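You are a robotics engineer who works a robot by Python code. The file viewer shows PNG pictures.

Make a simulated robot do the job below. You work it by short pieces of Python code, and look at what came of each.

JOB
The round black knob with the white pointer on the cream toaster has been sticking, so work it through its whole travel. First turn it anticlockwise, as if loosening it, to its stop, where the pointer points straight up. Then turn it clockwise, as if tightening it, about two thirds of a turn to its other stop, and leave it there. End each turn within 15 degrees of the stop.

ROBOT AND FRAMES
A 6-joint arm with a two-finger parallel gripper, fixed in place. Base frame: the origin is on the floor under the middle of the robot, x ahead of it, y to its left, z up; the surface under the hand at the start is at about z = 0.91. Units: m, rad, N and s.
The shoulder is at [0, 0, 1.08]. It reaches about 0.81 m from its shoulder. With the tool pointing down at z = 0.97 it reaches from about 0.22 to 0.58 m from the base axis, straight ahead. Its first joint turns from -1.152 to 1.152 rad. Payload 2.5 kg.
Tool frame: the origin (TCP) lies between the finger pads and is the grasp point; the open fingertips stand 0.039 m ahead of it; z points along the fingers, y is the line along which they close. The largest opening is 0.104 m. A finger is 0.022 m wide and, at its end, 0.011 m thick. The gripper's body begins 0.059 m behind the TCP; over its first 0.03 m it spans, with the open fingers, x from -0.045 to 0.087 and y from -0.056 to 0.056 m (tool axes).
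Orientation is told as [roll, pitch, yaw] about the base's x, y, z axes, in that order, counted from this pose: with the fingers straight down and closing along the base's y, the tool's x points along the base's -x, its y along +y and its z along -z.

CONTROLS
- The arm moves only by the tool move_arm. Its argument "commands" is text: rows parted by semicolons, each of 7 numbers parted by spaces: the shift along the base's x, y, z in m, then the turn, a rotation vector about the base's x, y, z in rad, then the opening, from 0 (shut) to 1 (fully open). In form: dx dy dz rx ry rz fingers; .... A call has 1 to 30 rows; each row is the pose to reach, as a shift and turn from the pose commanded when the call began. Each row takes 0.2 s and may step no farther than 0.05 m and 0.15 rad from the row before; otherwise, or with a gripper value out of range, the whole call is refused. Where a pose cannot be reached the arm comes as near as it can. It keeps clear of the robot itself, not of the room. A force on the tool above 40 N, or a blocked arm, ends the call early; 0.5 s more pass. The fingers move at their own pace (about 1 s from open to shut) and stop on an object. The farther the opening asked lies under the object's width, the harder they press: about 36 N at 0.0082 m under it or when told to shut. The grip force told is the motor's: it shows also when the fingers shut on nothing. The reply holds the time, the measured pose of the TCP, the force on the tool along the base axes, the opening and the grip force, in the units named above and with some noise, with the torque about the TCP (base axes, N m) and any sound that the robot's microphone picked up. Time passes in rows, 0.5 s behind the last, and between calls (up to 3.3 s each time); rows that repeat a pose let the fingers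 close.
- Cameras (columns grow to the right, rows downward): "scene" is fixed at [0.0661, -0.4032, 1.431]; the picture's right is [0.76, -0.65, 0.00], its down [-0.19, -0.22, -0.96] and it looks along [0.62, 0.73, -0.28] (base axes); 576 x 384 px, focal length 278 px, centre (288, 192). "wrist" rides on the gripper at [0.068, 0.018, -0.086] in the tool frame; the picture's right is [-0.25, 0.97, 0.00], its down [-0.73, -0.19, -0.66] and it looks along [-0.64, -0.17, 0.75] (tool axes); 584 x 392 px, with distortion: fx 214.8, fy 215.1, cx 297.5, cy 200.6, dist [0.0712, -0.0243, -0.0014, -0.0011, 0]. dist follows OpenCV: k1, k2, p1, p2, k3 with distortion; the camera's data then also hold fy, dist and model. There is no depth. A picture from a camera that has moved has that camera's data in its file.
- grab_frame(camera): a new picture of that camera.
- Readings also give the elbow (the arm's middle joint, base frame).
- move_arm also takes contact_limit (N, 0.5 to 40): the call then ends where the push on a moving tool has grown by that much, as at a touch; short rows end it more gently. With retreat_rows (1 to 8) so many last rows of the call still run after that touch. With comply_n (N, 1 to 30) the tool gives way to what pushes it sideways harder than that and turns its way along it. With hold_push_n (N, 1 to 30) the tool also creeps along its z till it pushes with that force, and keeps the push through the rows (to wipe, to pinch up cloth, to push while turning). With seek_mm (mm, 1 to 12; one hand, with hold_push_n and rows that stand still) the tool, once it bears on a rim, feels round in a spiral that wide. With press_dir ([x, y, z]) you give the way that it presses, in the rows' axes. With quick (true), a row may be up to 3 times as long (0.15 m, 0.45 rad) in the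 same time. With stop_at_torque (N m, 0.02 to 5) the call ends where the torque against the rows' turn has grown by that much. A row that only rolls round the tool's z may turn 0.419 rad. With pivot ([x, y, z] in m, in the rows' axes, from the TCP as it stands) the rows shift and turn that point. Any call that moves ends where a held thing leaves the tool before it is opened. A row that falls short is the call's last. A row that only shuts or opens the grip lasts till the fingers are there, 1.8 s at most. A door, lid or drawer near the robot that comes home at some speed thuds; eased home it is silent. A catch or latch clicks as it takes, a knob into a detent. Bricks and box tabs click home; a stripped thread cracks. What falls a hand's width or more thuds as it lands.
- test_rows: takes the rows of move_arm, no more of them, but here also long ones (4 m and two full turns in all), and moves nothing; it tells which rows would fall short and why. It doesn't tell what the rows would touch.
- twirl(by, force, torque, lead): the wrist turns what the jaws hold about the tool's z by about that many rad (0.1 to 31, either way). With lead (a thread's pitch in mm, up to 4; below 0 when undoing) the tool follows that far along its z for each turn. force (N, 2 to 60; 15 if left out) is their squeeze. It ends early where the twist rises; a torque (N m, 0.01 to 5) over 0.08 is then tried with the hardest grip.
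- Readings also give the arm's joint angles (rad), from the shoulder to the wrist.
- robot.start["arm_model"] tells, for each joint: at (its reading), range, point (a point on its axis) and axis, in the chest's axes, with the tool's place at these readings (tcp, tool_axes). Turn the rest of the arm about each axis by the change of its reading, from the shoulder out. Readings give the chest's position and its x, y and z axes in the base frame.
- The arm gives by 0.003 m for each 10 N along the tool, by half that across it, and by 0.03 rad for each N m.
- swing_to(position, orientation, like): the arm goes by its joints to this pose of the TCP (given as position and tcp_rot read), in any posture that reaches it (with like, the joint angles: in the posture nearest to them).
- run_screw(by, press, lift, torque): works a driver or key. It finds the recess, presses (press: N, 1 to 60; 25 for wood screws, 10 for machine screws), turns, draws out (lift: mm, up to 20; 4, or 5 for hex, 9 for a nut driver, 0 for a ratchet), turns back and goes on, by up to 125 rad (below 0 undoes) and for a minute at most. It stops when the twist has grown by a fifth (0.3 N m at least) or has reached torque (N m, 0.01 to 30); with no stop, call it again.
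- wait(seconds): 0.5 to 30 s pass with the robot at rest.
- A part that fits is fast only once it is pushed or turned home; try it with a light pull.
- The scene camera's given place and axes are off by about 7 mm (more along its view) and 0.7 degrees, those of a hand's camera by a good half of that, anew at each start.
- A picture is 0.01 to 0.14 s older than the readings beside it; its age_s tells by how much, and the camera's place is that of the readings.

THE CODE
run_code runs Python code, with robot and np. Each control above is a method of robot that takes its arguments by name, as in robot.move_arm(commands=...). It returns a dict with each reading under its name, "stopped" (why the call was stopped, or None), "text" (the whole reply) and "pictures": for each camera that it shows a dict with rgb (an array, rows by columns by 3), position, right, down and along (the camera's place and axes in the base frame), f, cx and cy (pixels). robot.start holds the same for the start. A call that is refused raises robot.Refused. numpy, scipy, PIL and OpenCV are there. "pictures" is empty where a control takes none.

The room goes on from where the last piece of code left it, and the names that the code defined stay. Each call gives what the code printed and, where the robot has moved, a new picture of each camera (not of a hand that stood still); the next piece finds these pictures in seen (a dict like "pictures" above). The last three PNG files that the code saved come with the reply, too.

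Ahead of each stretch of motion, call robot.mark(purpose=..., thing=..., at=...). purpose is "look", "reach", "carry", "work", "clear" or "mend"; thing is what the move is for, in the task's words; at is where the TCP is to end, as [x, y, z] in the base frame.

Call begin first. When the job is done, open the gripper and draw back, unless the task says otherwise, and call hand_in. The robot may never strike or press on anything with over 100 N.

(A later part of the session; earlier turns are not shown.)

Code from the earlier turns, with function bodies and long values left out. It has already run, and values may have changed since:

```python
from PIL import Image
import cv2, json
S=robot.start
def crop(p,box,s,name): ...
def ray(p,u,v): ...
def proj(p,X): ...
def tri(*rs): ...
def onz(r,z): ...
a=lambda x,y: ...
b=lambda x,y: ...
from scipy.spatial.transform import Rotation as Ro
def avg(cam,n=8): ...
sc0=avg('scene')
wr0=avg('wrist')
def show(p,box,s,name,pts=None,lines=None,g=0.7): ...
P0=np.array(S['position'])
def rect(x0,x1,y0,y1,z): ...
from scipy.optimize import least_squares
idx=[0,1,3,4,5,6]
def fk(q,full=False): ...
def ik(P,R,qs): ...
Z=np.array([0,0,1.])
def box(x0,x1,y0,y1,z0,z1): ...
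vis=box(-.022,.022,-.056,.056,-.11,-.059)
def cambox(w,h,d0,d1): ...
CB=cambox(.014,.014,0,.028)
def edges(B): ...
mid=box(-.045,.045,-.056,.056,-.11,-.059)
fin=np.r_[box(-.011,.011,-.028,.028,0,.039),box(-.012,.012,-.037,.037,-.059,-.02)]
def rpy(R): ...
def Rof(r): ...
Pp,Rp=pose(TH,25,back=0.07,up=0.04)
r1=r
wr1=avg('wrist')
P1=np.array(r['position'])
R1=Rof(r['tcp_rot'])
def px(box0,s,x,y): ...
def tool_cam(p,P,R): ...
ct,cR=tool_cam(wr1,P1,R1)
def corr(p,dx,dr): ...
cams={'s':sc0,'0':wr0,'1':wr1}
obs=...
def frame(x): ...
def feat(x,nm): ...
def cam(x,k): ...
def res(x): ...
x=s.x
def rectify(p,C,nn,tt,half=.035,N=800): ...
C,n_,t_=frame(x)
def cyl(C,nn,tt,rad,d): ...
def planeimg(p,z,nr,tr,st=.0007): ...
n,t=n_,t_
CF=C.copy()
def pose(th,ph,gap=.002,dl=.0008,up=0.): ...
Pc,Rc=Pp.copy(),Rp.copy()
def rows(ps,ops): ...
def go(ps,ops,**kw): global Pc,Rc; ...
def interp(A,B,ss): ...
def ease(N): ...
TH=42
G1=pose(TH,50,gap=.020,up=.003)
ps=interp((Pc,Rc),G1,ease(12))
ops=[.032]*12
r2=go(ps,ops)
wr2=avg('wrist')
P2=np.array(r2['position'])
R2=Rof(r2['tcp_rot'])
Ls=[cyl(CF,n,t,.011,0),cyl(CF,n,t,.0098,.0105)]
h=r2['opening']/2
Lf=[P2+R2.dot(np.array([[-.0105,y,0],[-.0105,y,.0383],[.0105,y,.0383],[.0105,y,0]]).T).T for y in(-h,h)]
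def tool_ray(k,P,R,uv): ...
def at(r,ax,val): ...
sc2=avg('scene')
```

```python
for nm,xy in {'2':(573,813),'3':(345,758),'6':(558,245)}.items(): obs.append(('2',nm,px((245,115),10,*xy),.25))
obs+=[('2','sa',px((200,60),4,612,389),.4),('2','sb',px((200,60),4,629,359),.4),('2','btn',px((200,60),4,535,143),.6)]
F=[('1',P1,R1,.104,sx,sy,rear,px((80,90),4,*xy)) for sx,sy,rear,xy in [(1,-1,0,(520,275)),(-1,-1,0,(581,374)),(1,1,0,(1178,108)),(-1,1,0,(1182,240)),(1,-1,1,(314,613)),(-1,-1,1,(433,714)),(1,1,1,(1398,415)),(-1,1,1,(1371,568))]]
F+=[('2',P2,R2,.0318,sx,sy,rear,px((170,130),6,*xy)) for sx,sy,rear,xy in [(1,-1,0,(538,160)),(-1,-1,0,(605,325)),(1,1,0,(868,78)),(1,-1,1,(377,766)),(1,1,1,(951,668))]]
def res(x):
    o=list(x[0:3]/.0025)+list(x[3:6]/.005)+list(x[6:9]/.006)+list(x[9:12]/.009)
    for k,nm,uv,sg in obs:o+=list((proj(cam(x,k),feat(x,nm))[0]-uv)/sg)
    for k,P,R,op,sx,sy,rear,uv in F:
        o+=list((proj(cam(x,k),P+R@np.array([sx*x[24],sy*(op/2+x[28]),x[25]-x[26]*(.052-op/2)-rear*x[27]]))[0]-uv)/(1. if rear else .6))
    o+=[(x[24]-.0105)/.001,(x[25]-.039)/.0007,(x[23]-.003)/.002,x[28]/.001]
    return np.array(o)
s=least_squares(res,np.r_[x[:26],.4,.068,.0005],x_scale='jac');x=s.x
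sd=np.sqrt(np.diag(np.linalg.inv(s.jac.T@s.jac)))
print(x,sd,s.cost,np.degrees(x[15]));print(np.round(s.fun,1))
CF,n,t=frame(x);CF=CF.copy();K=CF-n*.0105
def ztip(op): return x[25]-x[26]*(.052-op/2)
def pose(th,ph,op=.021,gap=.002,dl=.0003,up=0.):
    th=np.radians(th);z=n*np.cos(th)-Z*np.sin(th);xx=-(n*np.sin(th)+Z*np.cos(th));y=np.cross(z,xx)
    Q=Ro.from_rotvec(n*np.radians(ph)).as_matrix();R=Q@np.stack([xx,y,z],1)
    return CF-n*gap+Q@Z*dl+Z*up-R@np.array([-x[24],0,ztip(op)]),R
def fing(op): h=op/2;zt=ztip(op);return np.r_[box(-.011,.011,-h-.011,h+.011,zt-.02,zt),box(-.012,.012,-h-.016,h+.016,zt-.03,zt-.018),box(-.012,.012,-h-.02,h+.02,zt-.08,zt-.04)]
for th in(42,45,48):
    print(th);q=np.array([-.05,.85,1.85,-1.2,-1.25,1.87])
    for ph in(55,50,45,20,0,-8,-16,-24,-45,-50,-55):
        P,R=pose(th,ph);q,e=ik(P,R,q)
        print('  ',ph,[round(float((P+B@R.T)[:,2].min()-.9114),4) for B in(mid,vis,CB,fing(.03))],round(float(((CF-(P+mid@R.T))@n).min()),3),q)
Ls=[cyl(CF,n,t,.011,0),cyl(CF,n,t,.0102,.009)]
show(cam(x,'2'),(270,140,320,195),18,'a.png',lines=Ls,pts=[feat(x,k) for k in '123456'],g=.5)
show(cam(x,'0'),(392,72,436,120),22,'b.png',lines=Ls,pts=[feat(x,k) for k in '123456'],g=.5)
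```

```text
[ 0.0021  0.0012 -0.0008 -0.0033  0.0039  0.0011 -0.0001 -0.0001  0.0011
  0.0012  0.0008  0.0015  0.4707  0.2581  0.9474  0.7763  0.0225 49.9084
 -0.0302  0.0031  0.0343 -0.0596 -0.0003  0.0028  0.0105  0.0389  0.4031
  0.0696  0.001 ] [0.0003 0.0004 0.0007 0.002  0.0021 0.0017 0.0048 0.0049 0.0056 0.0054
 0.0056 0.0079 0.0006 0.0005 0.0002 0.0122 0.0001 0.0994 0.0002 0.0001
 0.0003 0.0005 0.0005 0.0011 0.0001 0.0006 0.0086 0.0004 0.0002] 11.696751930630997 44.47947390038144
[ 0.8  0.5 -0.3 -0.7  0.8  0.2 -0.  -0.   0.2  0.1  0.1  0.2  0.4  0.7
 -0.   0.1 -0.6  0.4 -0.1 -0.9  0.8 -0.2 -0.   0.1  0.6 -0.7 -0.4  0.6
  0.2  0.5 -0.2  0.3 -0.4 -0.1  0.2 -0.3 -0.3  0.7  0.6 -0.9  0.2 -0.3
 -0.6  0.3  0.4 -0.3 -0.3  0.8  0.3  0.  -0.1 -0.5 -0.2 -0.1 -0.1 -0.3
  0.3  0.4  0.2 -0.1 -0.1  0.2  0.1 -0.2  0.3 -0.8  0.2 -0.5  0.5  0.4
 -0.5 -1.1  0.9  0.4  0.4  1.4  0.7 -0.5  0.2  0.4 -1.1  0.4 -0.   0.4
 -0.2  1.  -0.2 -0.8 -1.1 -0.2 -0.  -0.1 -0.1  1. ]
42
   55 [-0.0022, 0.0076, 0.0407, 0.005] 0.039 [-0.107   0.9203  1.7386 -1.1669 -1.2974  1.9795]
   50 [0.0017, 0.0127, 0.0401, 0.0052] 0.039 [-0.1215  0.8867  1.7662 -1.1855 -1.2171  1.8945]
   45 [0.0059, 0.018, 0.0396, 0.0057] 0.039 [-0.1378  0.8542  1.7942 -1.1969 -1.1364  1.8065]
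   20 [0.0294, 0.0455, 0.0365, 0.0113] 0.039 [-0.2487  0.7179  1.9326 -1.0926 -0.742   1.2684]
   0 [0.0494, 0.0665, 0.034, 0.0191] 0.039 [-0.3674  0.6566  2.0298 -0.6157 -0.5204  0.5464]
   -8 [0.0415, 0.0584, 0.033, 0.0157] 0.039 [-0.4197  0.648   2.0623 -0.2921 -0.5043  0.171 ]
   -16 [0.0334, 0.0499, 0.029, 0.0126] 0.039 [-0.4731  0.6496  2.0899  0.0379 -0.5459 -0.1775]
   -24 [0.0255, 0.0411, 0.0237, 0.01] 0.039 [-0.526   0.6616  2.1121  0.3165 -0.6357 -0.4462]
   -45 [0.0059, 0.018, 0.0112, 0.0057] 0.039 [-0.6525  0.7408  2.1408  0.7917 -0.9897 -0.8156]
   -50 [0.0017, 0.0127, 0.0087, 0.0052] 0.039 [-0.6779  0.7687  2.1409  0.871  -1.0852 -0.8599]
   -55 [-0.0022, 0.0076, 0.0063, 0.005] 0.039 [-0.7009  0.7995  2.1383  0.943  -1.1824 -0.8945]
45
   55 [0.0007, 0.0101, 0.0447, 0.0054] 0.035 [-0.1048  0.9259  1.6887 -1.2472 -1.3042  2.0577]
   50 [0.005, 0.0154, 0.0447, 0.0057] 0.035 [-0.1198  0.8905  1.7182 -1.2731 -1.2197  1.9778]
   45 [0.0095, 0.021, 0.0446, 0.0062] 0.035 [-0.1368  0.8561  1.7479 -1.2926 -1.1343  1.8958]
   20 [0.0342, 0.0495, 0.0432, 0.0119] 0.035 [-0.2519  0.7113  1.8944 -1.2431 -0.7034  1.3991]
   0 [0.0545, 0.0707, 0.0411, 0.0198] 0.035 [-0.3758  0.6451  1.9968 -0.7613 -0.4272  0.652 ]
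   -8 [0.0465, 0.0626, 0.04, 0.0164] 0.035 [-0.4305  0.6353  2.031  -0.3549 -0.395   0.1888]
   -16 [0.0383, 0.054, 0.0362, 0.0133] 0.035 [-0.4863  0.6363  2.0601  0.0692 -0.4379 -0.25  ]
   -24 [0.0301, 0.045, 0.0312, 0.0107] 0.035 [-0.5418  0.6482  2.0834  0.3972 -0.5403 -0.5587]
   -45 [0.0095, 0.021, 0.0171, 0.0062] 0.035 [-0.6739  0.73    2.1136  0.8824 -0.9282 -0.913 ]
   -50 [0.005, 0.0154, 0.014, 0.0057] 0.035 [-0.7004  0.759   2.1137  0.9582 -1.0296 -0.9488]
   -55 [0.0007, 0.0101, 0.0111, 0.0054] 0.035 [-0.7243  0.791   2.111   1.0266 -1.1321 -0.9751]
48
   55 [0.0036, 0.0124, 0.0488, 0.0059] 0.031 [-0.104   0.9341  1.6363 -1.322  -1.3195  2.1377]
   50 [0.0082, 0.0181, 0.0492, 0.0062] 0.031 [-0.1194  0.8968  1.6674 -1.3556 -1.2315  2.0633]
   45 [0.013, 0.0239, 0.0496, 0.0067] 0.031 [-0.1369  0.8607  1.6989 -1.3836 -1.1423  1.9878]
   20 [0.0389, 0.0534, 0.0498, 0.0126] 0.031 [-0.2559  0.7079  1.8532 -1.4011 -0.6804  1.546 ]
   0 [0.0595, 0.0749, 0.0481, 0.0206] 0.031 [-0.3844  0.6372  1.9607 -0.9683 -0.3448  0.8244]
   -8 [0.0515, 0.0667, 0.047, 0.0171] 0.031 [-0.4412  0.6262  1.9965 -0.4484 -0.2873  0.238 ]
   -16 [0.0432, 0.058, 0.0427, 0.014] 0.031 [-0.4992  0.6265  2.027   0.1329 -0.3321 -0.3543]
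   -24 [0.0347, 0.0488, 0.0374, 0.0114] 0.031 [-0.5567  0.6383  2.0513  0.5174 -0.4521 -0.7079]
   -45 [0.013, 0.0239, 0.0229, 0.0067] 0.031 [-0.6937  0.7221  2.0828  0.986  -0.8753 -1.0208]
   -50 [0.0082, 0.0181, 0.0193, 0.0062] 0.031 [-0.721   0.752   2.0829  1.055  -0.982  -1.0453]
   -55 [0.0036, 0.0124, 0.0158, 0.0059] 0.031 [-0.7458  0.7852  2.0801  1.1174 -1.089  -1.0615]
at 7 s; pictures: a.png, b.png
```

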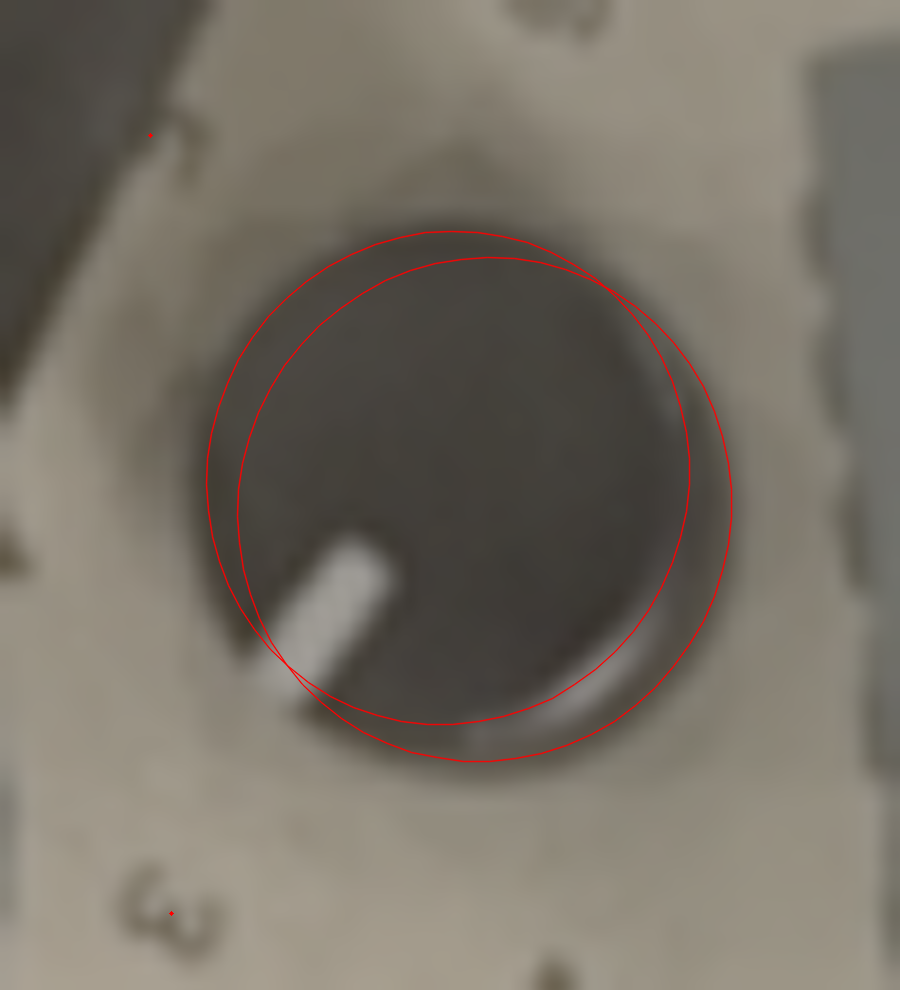

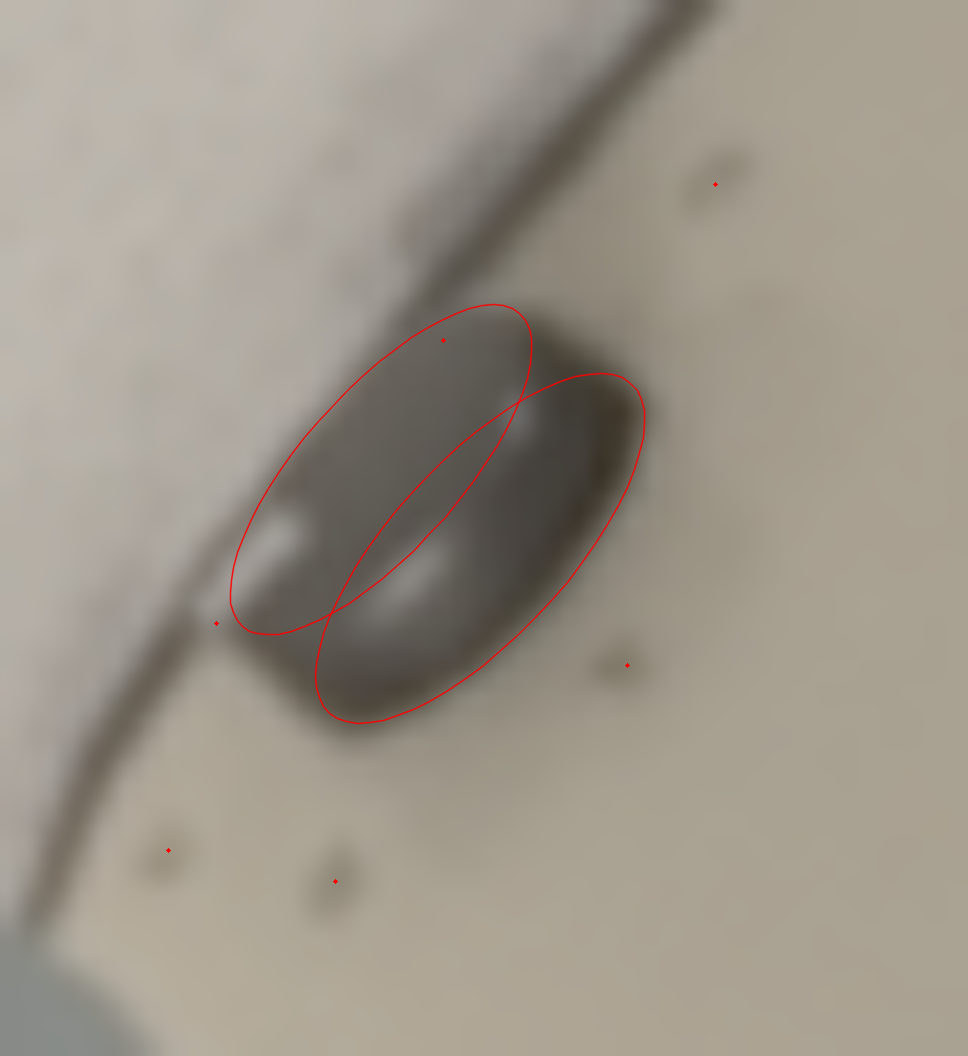

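```python
TH=45;PH0=51
G=pose(TH,PH0,gap=.0022)
ps=interp((Pc,Rc),G,ease(8));ops=[.028]*8
robot.mark(purpose="reach",thing="round black knob on the toaster",at=[float(v) for v in G[0]])
r3=go(ps,ops,contact_limit=4)
def report(r):
    P=np.array(r['position']);R=Rof(r['tcp_rot']);op=r['opening']
    c=P+R@np.array([-x[24],0,ztip(op)])-CF
    ph=np.degrees(np.arctan2(R[:,1]@Z,R[:,1]@(-t)))
    Fv=np.array(r['contact_force']);T=np.array(r['torque'])+np.cross(P-(CF-n*.006),Fv)
    yy=R[:,1];uu=np.cross(n,yy);uu*=np.sign(uu@Z)
    print('phi %.1f corner gap %.4f  y-off %.4f  up-off %.4f | F n,t,z'%(ph,-c@n,c@yy,c@uu),np.array([Fv@n,Fv@t,Fv[2]]),'Fy %.1f'%(Fv@yy),'T axis %.3f'%(T@n))
    return ph
def look(r,name='a.png',nn=4):
    w=avg('wrist',nn);p=corr(w,x[0:3],x[3:6]);P=np.array(r['position']);R=Rof(r['tcp_rot']);h=r['opening']/2+x[28];zt=ztip(r['opening'])
    Lf=[P+R.dot(np.array([[-.0105,y,-.02],[-.0105,y,zt],[.0105,y,zt],[.0105,y,-.02]]).T).T for y in(-h,h)]
    show(p,(250,130,350,235),9,name,lines=[cyl(CF,n,t,.0113,0)]+Lf,pts=[feat(x,k) for k in '123456'],g=.55)
    return p
report(r3);w3=look(r3)
```

```text
time_s: 9.0
position: [0.4568, 0.2354, 0.9512]
tcp_rot: [1.054, -0.466, 0.109]
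contact_force: [-0.8, -0.2, 0.3]
torque: [0.01, 0.03, 0.0]
opening: 0.0276
finger_force: 0.0
joint angles: [-0.115, 0.897, 0.0, 1.721, -1.258, -1.236, 1.981]
elbow: [0.273, 0.033, 1.2645]
joints allow a turn about the tool's z of: [0.873, -4.887]
chest position: [0.0011, -0.0007, 1.0799]
chest axes: [[1.0, 0.0, 0.0], [0.0, 1.0, 0.0], [0.0, 0.0, 1.0]]
phi 51.0 corner gap 0.0017  y-off -0.0011  up-off -0.0017 | F n,t,z [-0.7109 -0.4178  0.3   ] Fy 0.5 T axis 0.025
at 9 s; pictures: scene, wrist, a.png
```

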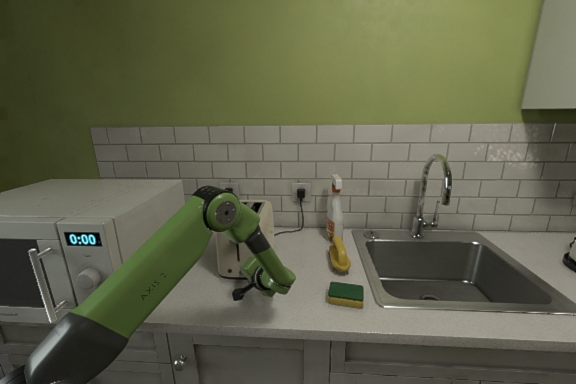

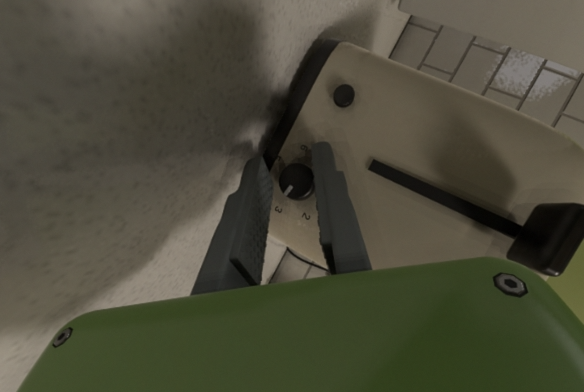

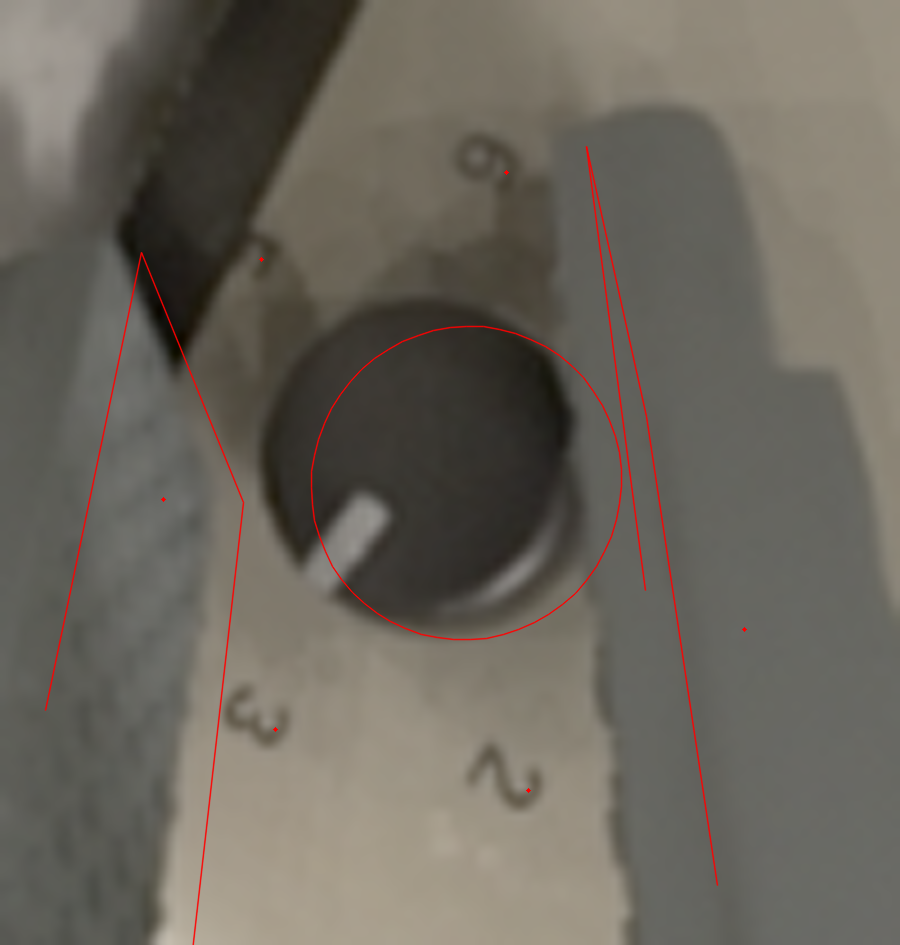

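```python
print(G[0],rpy(G[1]))
for i in range(5):
    f=robot.grab_frame(camera='wrist')
    if i==0: print(f.keys())
    p=f['pictures']['wrist'] if 'pictures' in f else f
    print(p['position'],p['right'],p['along'],f.get('tcp_rot'),f.get('text'))
p=r3['pictures']['wrist'];print('r3',p['position'],p['right'],p['along'])
P3=np.array(r3['position']);R3=Rof(r3['tcp_rot'])
print(tool_cam(p,P3,R3));print(tool_cam(wr2,P2,R2));print(tool_cam(r2['pictures']['wrist'],P2,R2));print(tool_cam(r1['pictures']['wrist'],P1,R1))
for rr in(r1,r2,r3):
    q=np.array(rr['joint angles'])[idx];P,R=fk(q);print(P,rpy(R),rr['position'],rr['tcp_rot'])
```

```text
[0.4574 0.2356 0.9528] [ 1.0508 -0.4612  0.1157]
dict_keys(['stopped', 'text', 'taken', 'pictures'])
[0.3767 0.159  0.9722] [-0.2021  0.4584  0.8655] [ 0.7319  0.6579 -0.1775] None taken
[0.3767 0.159  0.9722] [-0.2021  0.4584  0.8655] [ 0.7319  0.6579 -0.1775] None taken
[0.3767 0.159  0.9722] [-0.2021  0.4584  0.8655] [ 0.7319  0.6579 -0.1775] None taken
[0.3767 0.159  0.9722] [-0.2021  0.4584  0.8655] [ 0.7319  0.6579 -0.1775] None taken
[0.3767 0.159  0.9722] [-0.2021  0.4584  0.8655] [ 0.7319  0.6579 -0.1775] None taken
Traceback (most recent call last):
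  File "code15", line 8, in <module>
    p=r3['pictures']['wrist'];print('r3',p['position'],p['right'],p['along'])
      ~~~~~~~~~~~~~~^^^^^^^^^
KeyError: 'wrist'
at 9 s; pictures: none, as the robot has not moved
```

```python
P3=np.array(r3['position']);R3=Rof(r3['tcp_rot'])
print(seen['wrist']['position'],seen['wrist']['right'],seen['wrist']['along'])
wr3=avg('wrist',6)
for a_ in [(wr0,P0,Rof(S['tcp_rot'])),(wr1,P1,R1),(wr2,P2,R2),(wr3,P3,R3)]:
    c_,C_=tool_cam(*a_);print(c_,Ro.from_matrix(cR.T@C_).as_rotvec())
for rr in(r1,r2,r3):
    q=np.array(rr['joint angles'])[idx];P,R=fk(q);print(P,rpy(R),rr['position'],rr['tcp_rot'])
def tool_from_cam(w):
    R=np.stack([w['right'],w['down'],w['along']],1)@cR0.T;R=Ro.from_matrix(R).as_matrix();return w['position']-R@ct0,R
ct0,cR0=tool_cam(wr0,P0,Rof(S['tcp_rot']))
for w in(wr1,wr2,wr3):
    P,R=tool_from_cam(w);print(P,rpy(R))
```

```text
[0.3767 0.159  0.9722] [-0.2021  0.4584  0.8655] [ 0.7319  0.6579 -0.1775]
[ 0.0682  0.018  -0.0867] [-0.0002 -0.0012 -0.0016]
[ 0.0685  0.019  -0.0868] [-0. -0. -0.]
[ 0.0686  0.0197 -0.0884] [ 0.0012 -0.0024 -0.0009]
[ 0.0691  0.0174 -0.0872] [ 0.0026 -0.0021 -0.0001]
[0.3969 0.1717 1.0046] [ 0.6476 -0.7971  0.2962] [0.3972, 0.1711, 1.0038] [0.647, -0.798, 0.296]
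[0.4406 0.2086 0.9636] [ 1.0621 -0.4999  0.0708] [0.4411, 0.2087, 0.9622] [1.063, -0.5, 0.07]
[0.4569 0.2349 0.9521] [ 1.0531 -0.4639  0.1091] [0.4568, 0.2354, 0.9512] [1.054, -0.466, 0.109]
[0.3962 0.1718 1.0041] [ 0.6495 -0.798   0.2953]
[0.4396 0.208  0.9638] [ 1.0625 -0.4982  0.0707]
[0.456  0.2347 0.9504] [ 1.0544 -0.4632  0.1106]
at 9 s; pictures: none, as the robot has not moved
```

```python
cams['3']=wr3
ctN=np.array([.0684,.0183,-.0868]);cRN=Ro.from_matrix([cR0,cR,tool_cam(wr2,P2,R2)[1],tool_cam(wr3,P3,R3)[1]]).mean().as_matrix()
def meanpose(w,r):
    R=Ro.from_matrix(np.stack([w['right'],w['down'],w['along']],1)@cRN.T).as_matrix();Pa=w['position']-R@ctN
    Rb=Rof(r['tcp_rot']);Pb=np.array(r['position'])
    return (Pa+Pb)/2,Ro.from_matrix([R,Rb]).mean().as_matrix()
TP={'0':meanpose(wr0,S),'1':meanpose(wr1,r1),'2':meanpose(wr2,r2),'3':meanpose(wr3,r3)}
def mkcam(y,P,R):
    C=R@cRN@Ro.from_rotvec(y[3:6]).as_matrix();o=dict(wr3);o['position']=P+R@(ctN+y[0:3]);o['right'],o['down'],o['along']=C.T;return o
def tp(y,k):
    i=29+6*int(k);P,R=TP[k];return P+y[i:i+3],Ro.from_rotvec(y[i+3:i+6]).as_matrix()@R
def cam2(y,k):
    if k=='s':return corr(sc0,y[6:9],y[9:12])
    o=mkcam(y,*tp(y,k));o['rgb']=cams[k]['rgb'];return o
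show(wr3,(200,60,460,300),4,'b.png',g=.55)
show(wr3,(250,130,350,235),9,'a.png',g=.55)
```

```text
at 9 s; pictures: b.png, a.png
```

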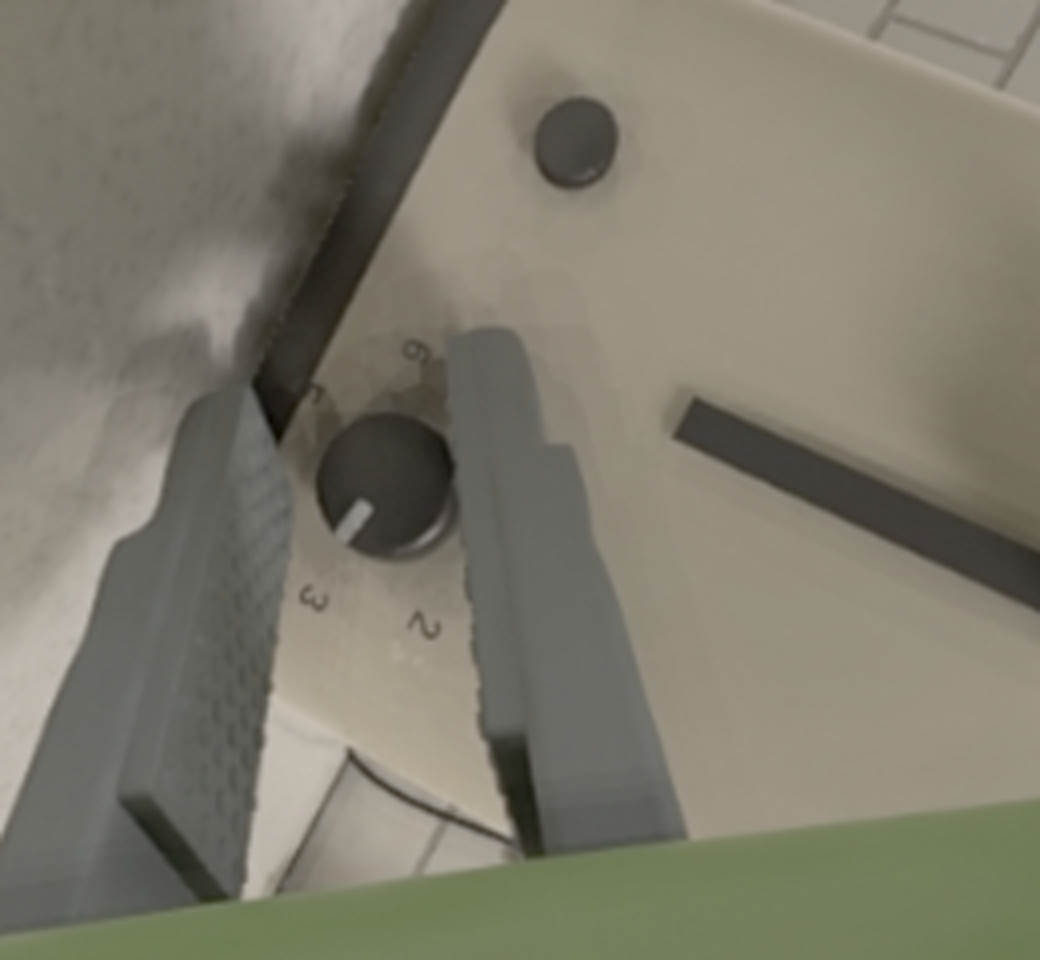

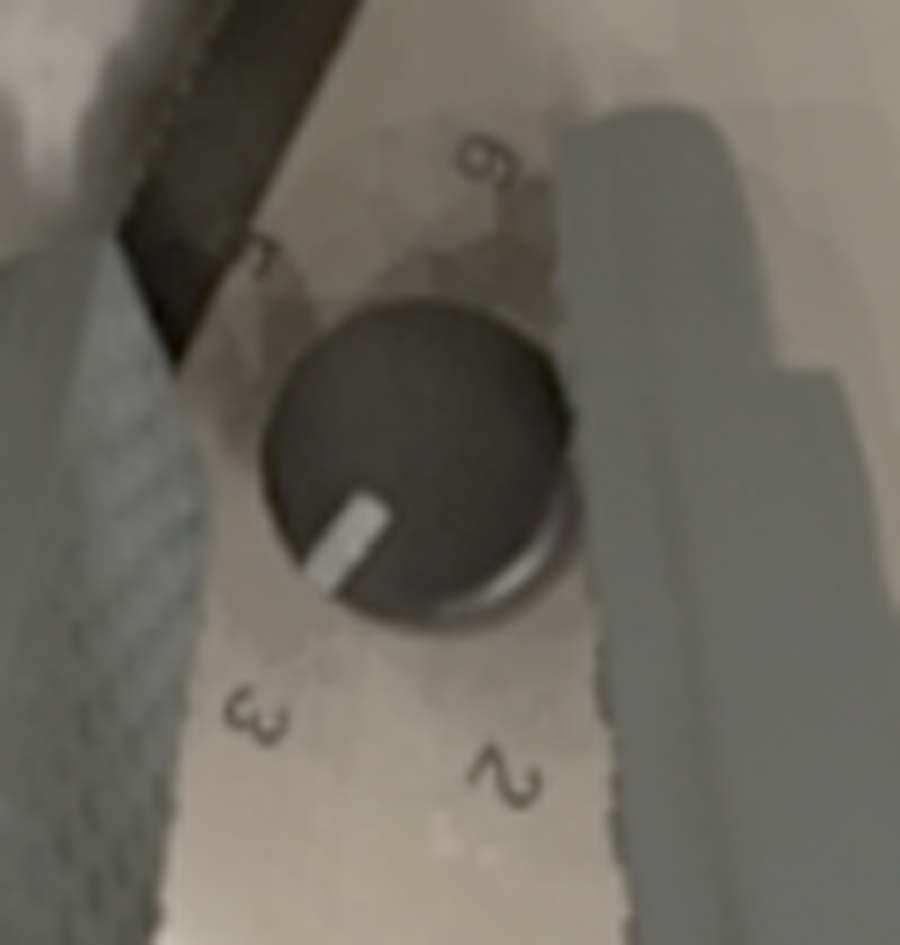

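```python
for nm,xy in {'2':(506,779),'3':(256,717),'6':(486,162)}.items(): obs.append(('3',nm,px((250,130),9,*xy),.25))
obs+=[('3','sa',px((200,60),4,673,436),.4),('3','sb',px((200,60),4,695,395),.4),('3','btn',px((200,60),4,574,140),.6)]
F+=[('3',P3,R3,.0278,sx,sy,0,px((250,130),9,*xy)) for sx,sy,xy in [(1,-1,(112,228)),(-1,-1,(213,490)),(1,1,(551,130))]]
F+=[('3',P3,R3,.0278,sx,sy,1,px((200,60),4,*xy)) for sx,sy,xy in [(1,-1,(149,796)),(1,1,(492,738))]]
def res2(y):
    o=list(y[0:3]/.0025)+list(y[3:6]/.005)+list(y[6:9]/.006)+list(y[9:12]/.009)
    cs={k:cam2(y,k) for k in 's0123'}
    for k,nm,uv,sg in obs:o+=list((proj(cs[k],feat(y,nm))[0]-uv)/sg)
    c=mkcam(y,np.zeros(3),np.eye(3))
    for k,P,R,op,sx,sy,rear,uv in F:
        o+=list((proj(c,np.array([sx*y[24],sy*(op/2+y[28]),y[25]-y[26]*(.052-op/2)-rear*y[27]]))[0]-uv)/(1. if rear else .6))
    o+=[(y[24]-.0105)/.001,(y[25]-.039)/.0005,(y[23]-.003)/.002,y[28]/.001]
    o+=list((y[29:].reshape(4,6)/np.r_[[.0005]*3,[.0015]*3]).ravel())
    return np.array(o)
s=least_squares(res2,np.r_[x[:29],np.zeros(24)],x_scale='jac');y=s.x
cov=np.linalg.inv(s.jac.T@s.jac);sd=np.sqrt(np.diag(cov))
print(y[:29],y[29:].reshape(4,6),sd[:29],s.cost,np.degrees(y[15]));print(np.round(s.fun,1))
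def offs(y):
    P,R=tp(y,'3');C,nn,tt=frame(y);o=[]
    for op in(.0278,.021):
        c=P+R@np.array([-y[24],0,y[25]-y[26]*(.052-op/2)])-C;yy=R[:,1];uu=np.cross(nn,yy);uu*=np.sign(uu@Z)
        o+=[-c@nn,c@yy,c@uu]
    return np.array(o)
print('gap,y,up open / closed',offs(y),np.std([offs(v) for v in np.random.multivariate_normal(y,cov,200)],0))
print('tool',tp(y,'3')[0],'cmd',Pc)
```

```text
[-0.0011  0.0029 -0.0013 -0.0031  0.0037  0.0012 -0.0002 -0.0004  0.001
  0.0015  0.0006  0.0016  0.4712  0.2593  0.9471  0.7769  0.0226 49.9203
 -0.0302  0.0032  0.0344 -0.0598 -0.0003  0.0027  0.0105  0.0389  0.3721
  0.0696  0.0009] [[ 0.0002  0.      0.      0.     -0.0005 -0.0003]
 [-0.0002  0.     -0.0001 -0.0002  0.0001  0.0002]
 [-0.0001  0.     -0.0002  0.0001  0.0002  0.    ]
 [ 0.0001 -0.0001  0.0003  0.     -0.     -0.0001]] [0.0004 0.0003 0.0007 0.0026 0.0023 0.0019 0.0048 0.0049 0.0056 0.0054
 0.0056 0.0079 0.0007 0.0007 0.0004 0.0117 0.0001 0.0815 0.0002 0.0001
 0.0003 0.0005 0.0004 0.001  0.0001 0.0005 0.0072 0.0004 0.0002] 13.972991405799378 44.515241457017645
[-0.4  1.2 -0.5 -0.6  0.7  0.2 -0.  -0.1  0.2  0.2  0.1  0.2  0.3  0.5
  0.1 -0.1 -0.3  0.3 -0.  -0.6  0.7 -0.1 -0.1  0.2  0.5 -0.6 -0.4  0.6
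  0.2  0.5 -0.2  0.3 -0.3 -0.1  0.1 -0.3 -0.8  0.9  0.6 -1.1 -0.1 -0.
 -0.2 -0.1  0.3 -0.1 -0.3  0.7  0.3  0.  -0.1 -0.5 -0.3 -0.  -0.2 -0.3
  0.3  0.3 -0.1  0.3  0.1 -0.4  0.1 -0.2  0.2 -0.2 -0.2  0.2 -0.1  0.
  0.4 -0.9 -0.2  1.   0.  -0.   0.2 -1.   0.2 -0.5  0.2  0.2 -0.6 -1.
  0.3  0.3  0.1  1.4  0.4 -0.6  0.   0.6 -0.9 -0.2  0.4  0.2  0.3  0.3
 -0.1 -0.3 -0.3  0.1 -0.4  1.8  0.3 -0.2  0.4  0.3  0.4 -0.7 -0.7 -0.2
  0.  -0.2 -0.1  0.9  0.4  0.1  0.   0.  -0.4 -0.2 -0.4  0.  -0.1 -0.1
  0.1  0.2 -0.1  0.  -0.4  0.   0.1  0.   0.2 -0.1  0.5  0.  -0.  -0. ]
gap,y,up open / closed [ 0.0025 -0.0015 -0.0019  0.0034 -0.0015 -0.001 ] [0.001  0.0002 0.0003 0.001  0.0002 0.0003]
tool [0.4567 0.2349 0.951 ] cmd [0.4574 0.2356 0.9528]
at 9 s; pictures: none, as the robot has not moved
```

```python
x=y[:29].copy();CF,n,t=frame(x);CF=CF.copy()
bias=np.array([.0006,.0006,.0017])
def cp(ph,**k):
    P,R=pose(TH,ph,**k);return P+bias,R
G=cp(PH0,gap=.0022);d=G[0]-Pc;print(d@n,d@t,d[2])
robot.mark(purpose="reach",thing="round black knob on the toaster",at=[float(v) for v in G[0]])
r4=go([G,G,G,G],[.028,.028,.0165,.0165])
def look(r,name='a.png',nn=4):
    w=avg('wrist',nn);P,R=meanpose(w,r);p=mkcam(x,P,R);p['rgb']=w['rgb'];h=r['opening']/2+x[28];zt=ztip(r['opening'])
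    show(p,(250,130,350,235),9,name,lines=[cyl(CF,n,t,.0113,0)],pts=[feat(x,k) for k in '123456'],g=.55)
    Image.fromarray(rectify(p,CF-n*.010,n,t,.035,700)).save('rect.png')
    return p
report(r4);w4=look(r4)
```

```text
0.001120690469094237 0.00011816174813685109 0.0019939488447199283
time_s: 10.5
position: [0.4592, 0.2368, 0.9539]
tcp_rot: [1.053, -0.464, 0.118]
contact_force: [0.2, -0.1, 0.2]
mean force: [0.38, 0.05, -0.21]
torque: [0.03, 0.05, -0.04]
opening: 0.024
finger_force: 28.2
joint angles: [-0.117, 0.897, 0.0, 1.707, -1.269, -1.239, 1.997]
elbow: [0.273, 0.033, 1.2645]
joints allow a turn about the tool's z of: [0.873, -4.887]
chest position: [0.0011, -0.0007, 1.0799]
chest axes: [[1.0, 0.0, 0.0], [0.0, 1.0, 0.0], [0.0, 0.0, 1.0]]
phi 51.0 corner gap -0.0001  y-off 0.0005  up-off 0.0007 | F n,t,z [0.0725 0.2115 0.2   ] Fy 0.0 T axis 0.056
at 11 s; pictures: scene, wrist, a.png, rect.png
```

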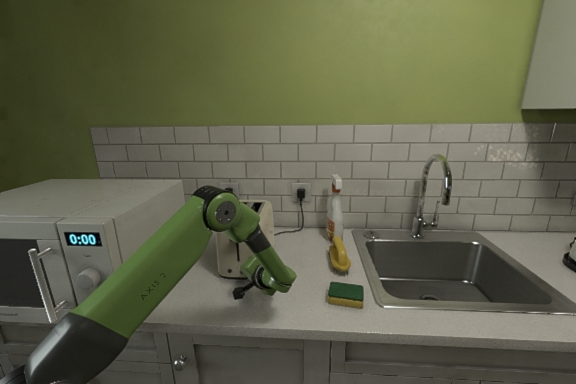

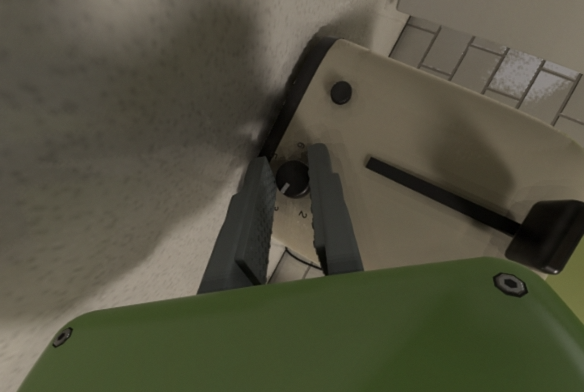

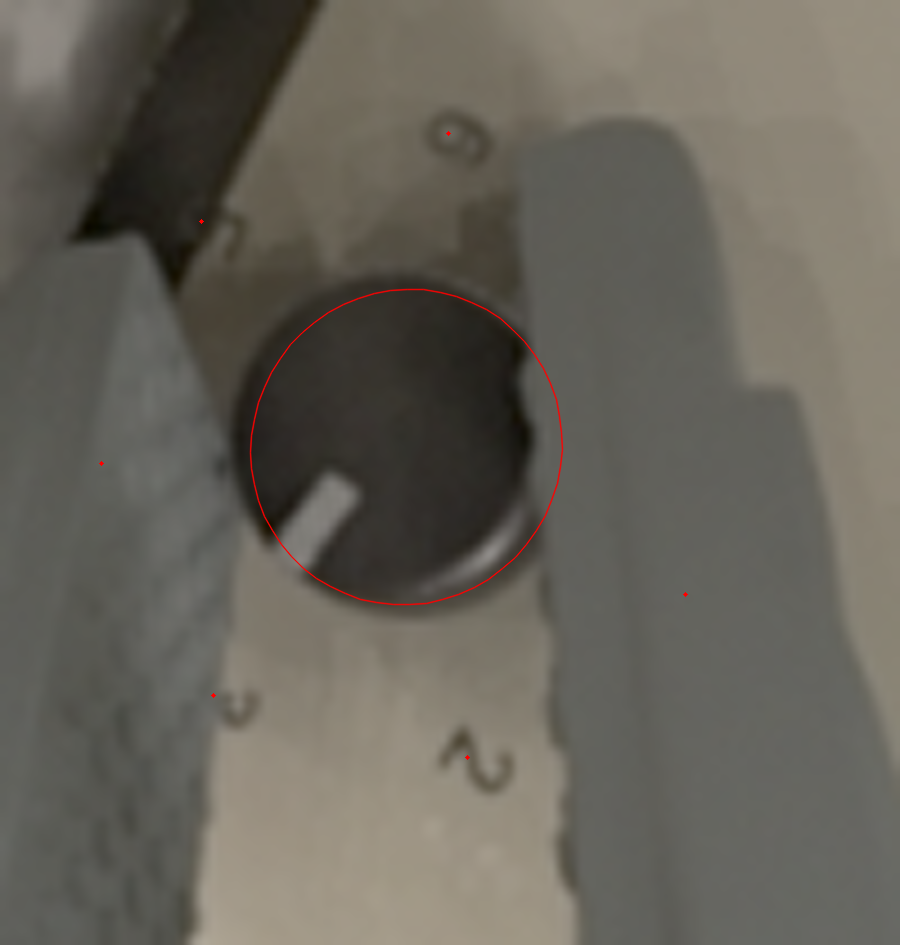

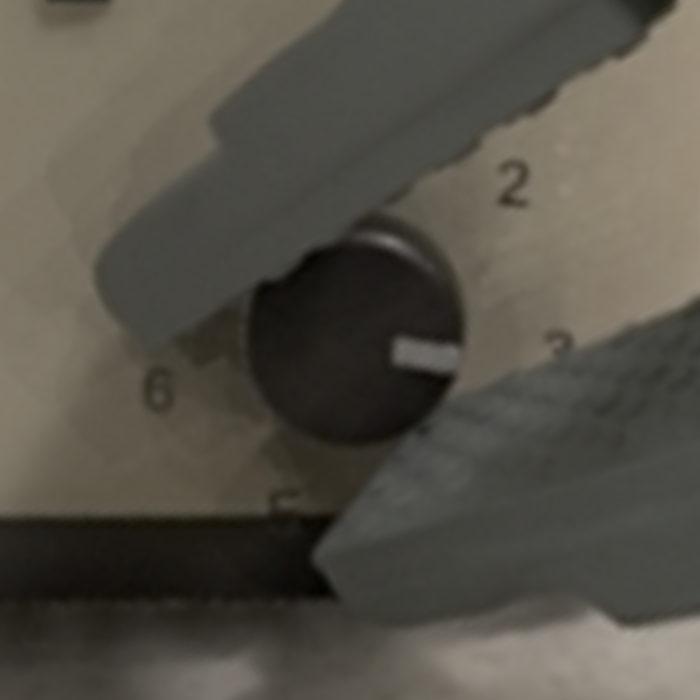

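```python
def sweep(a,b,slow_end=False,vmax=6.):
    sg=np.sign(b-a);ph=a;o=[];v=0.
    while abs(b-ph)>1e-6:
        rem=abs(b-ph)
        lim=4. if abs(ph+8)<18 else vmax
        end=max(1.8,(rem-8)*.45) if slow_end else max(1.2,rem*.55)
        v=min(v+2.,lim,end);st=rem if rem<v*1.3 else v
        ph+=sg*st;o.append(ph)
    return o
phs=sweep(PH0,-53,True);print(len(phs),np.round(phs,1))
ps=[cp(p,gap=.0022) for p in phs];ops=[.0165]*len(ps)
print(robot.test_rows(commands=rows(ps,ops))['text'])
robot.mark(purpose="work",thing="round black knob on the toaster: anticlockwise to its stop",at=[float(v) for v in ps[-1][0]])
r5=go(ps,ops,stop_at_torque=0.2)
report(r5);w5=look(r5)
```

```text
27 [ 49.   45.   39.   33.   27.   21.   15.    9.    5.    1.   -3.   -7.
 -11.  -15.  -19.  -23.  -27.  -33.  -38.4 -41.4 -43.2 -45.  -46.8 -48.6
 -50.4 -52.2 -53. ]
every row is in reach
time_s: 16.6
position: [0.4475, 0.246, 0.9545]
tcp_rot: [-1.063, -0.452, 1.446]
contact_force: [-1.1, 1.0, -1.9]
torque: [0.0, -0.02, -0.02]
opening: 0.0238
finger_force: 27.0
joint angles: [-0.712, 0.766, 0.0, 2.114, 0.984, -1.063, -0.962]
elbow: [0.189, 0.1604, 1.3]
joints allow a turn about the tool's z of: [3.84, -1.92]
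chest position: [0.0011, -0.0007, 1.0799]
chest axes: [[1.0, 0.0, 0.0], [0.0, 1.0, 0.0], [0.0, 0.0, 1.0]]
heard: click, click
stopped in row 27: the torque grew by the amount asked; the commanded pose is now the measured one
phi -51.8 corner gap 0.0018  y-off -0.0013  up-off 0.0006 | F n,t,z [-0.0833 -1.4843 -1.9   ] Fy 2.4 T axis -0.038
at 17 s; pictures: scene, wrist, a.png, rect.png
```

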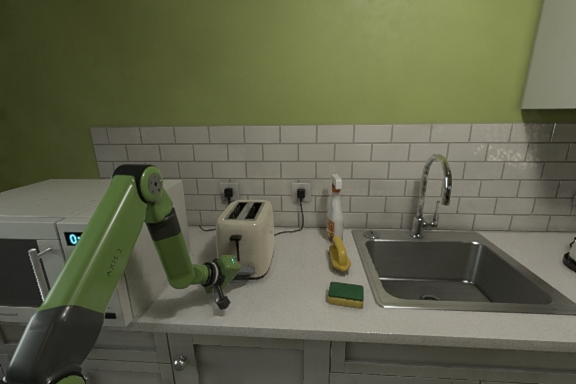

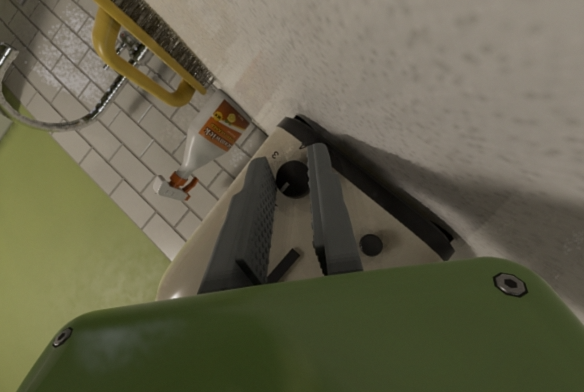

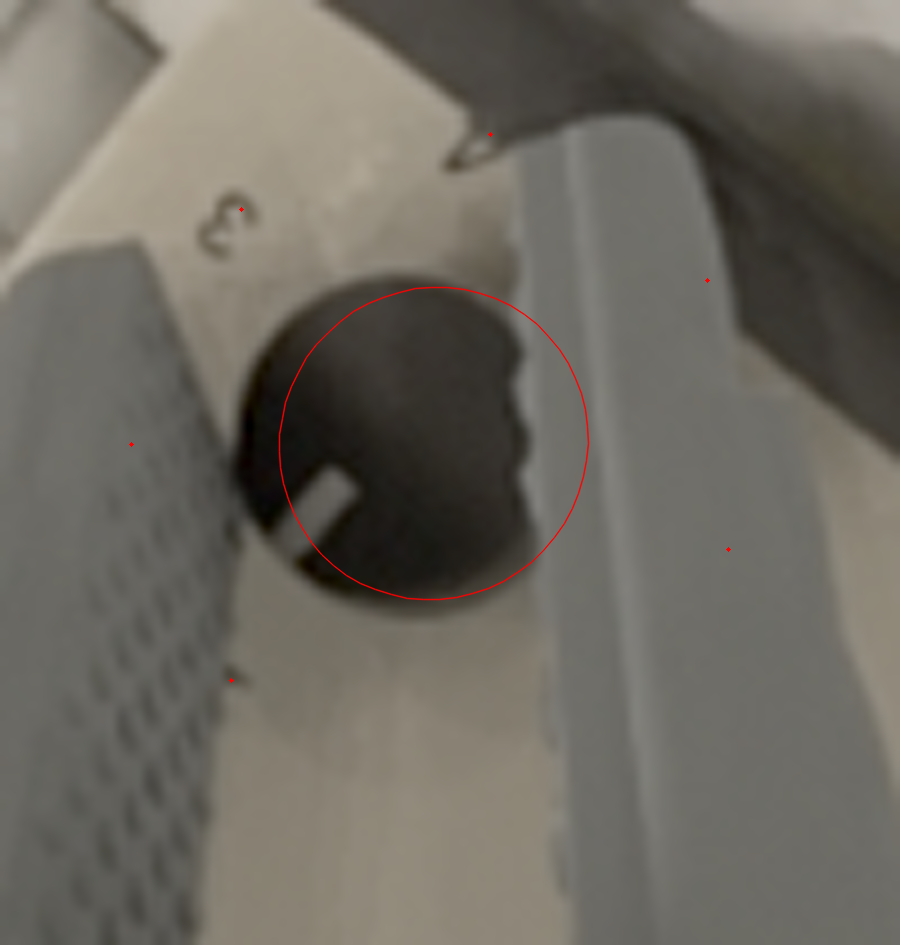

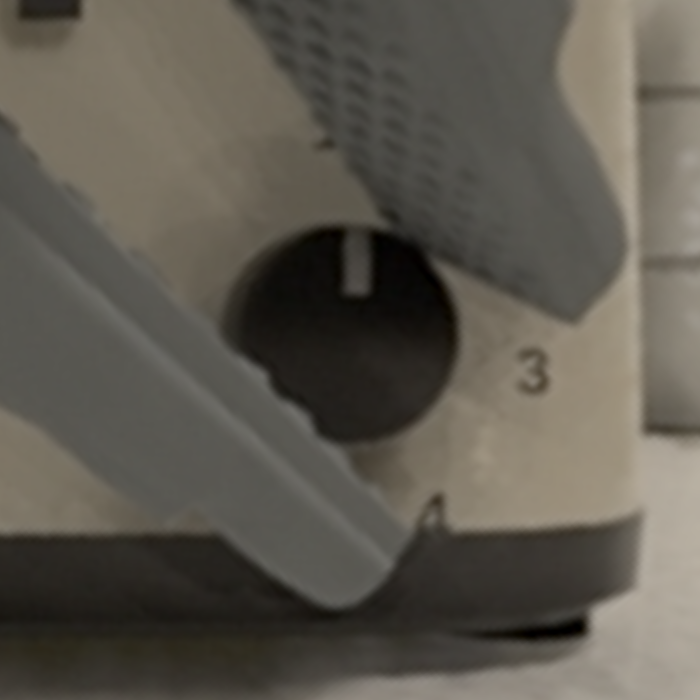

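```python
w=avg('wrist',1);Pm,Rm=meanpose(w,r5)
q=np.array(r5['joint angles'])[idx];Pf,Rf=fk(q)
print('mean',Pm,rpy(Rm),'fk',Pf,rpy(Rf),'read',r5['position'])
print('plan',cp(-51.8,gap=.0022)[0],rpy(cp(-51.8)[1]))
q=np.array(r4['joint angles'])[idx];print('r4 fk',fk(q)[0],'read',r4['position'],'cam+read',w4['position']-Rof(r4['tcp_rot'])@(ctN+x[:3]),'cmd',cp(51,gap=.0022)[0])
```

```text
mean [0.447  0.2459 0.9544] [-1.063  -0.4533  1.4458] fk [0.4474 0.2465 0.954 ] [-1.0625 -0.4533  1.4446] read [0.4475, 0.246, 0.9545]
plan [0.4479 0.2468 0.9547] [-1.063  -0.4526  1.443 ]
r4 fk [0.4587 0.2362 0.9543] read [0.4592, 0.2368, 0.9539] cam+read [0.4587 0.2364 0.9539] cmd [0.4582 0.2363 0.9548]
at 17 s; pictures: none, as the robot has not moved
```

```python
Pc=(Pm+Pf)/2;Rc=Ro.from_matrix([Rm,Rf]).mean().as_matrix()
off=Pc-cp(-51.8,gap=.0022)[0]
phs=sweep(-51.8,49);print(len(phs))
ps=[(cp(p,gap=.0022)[0]+off*(49-p)/100.8,cp(p)[1]) for p in phs];ops=[.0165]*len(ps)
robot.mark(purpose="work",thing="round black knob on the toaster: clockwise to its other stop",at=[float(v) for v in ps[-1][0]])
r6=go(ps,ops,stop_at_torque=0.3)
report(r6);w6=look(r6)
```

```text
23
time_s: 21.3
position: [0.4573, 0.2352, 0.9549]
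tcp_rot: [1.011, -0.479, 0.137]
contact_force: [0.4, -4.3, -0.7]
torque: [-0.12, 0.08, -0.07]
opening: 0.0235
finger_force: 26.4
joint angles: [-0.124, 0.878, 0.0, 1.721, -1.292, -1.199, 1.974]
elbow: [0.2697, 0.036, 1.2652]
joints allow a turn about the tool's z of: [1.047, -4.887]
chest position: [0.0011, -0.0008, 1.0799]
chest axes: [[1.0, 0.0, 0.0], [0.0, 1.0, 0.0001], [0.0, -0.0001, 1.0]]
heard: click, click
phi 48.8 corner gap 0.0025  y-off 0.0008  up-off 0.0011 | F n,t,z [-2.7295  3.3466 -0.7   ] Fy -2.7 T axis 0.002
at 21 s; pictures: scene, wrist, a.png, rect.png
```

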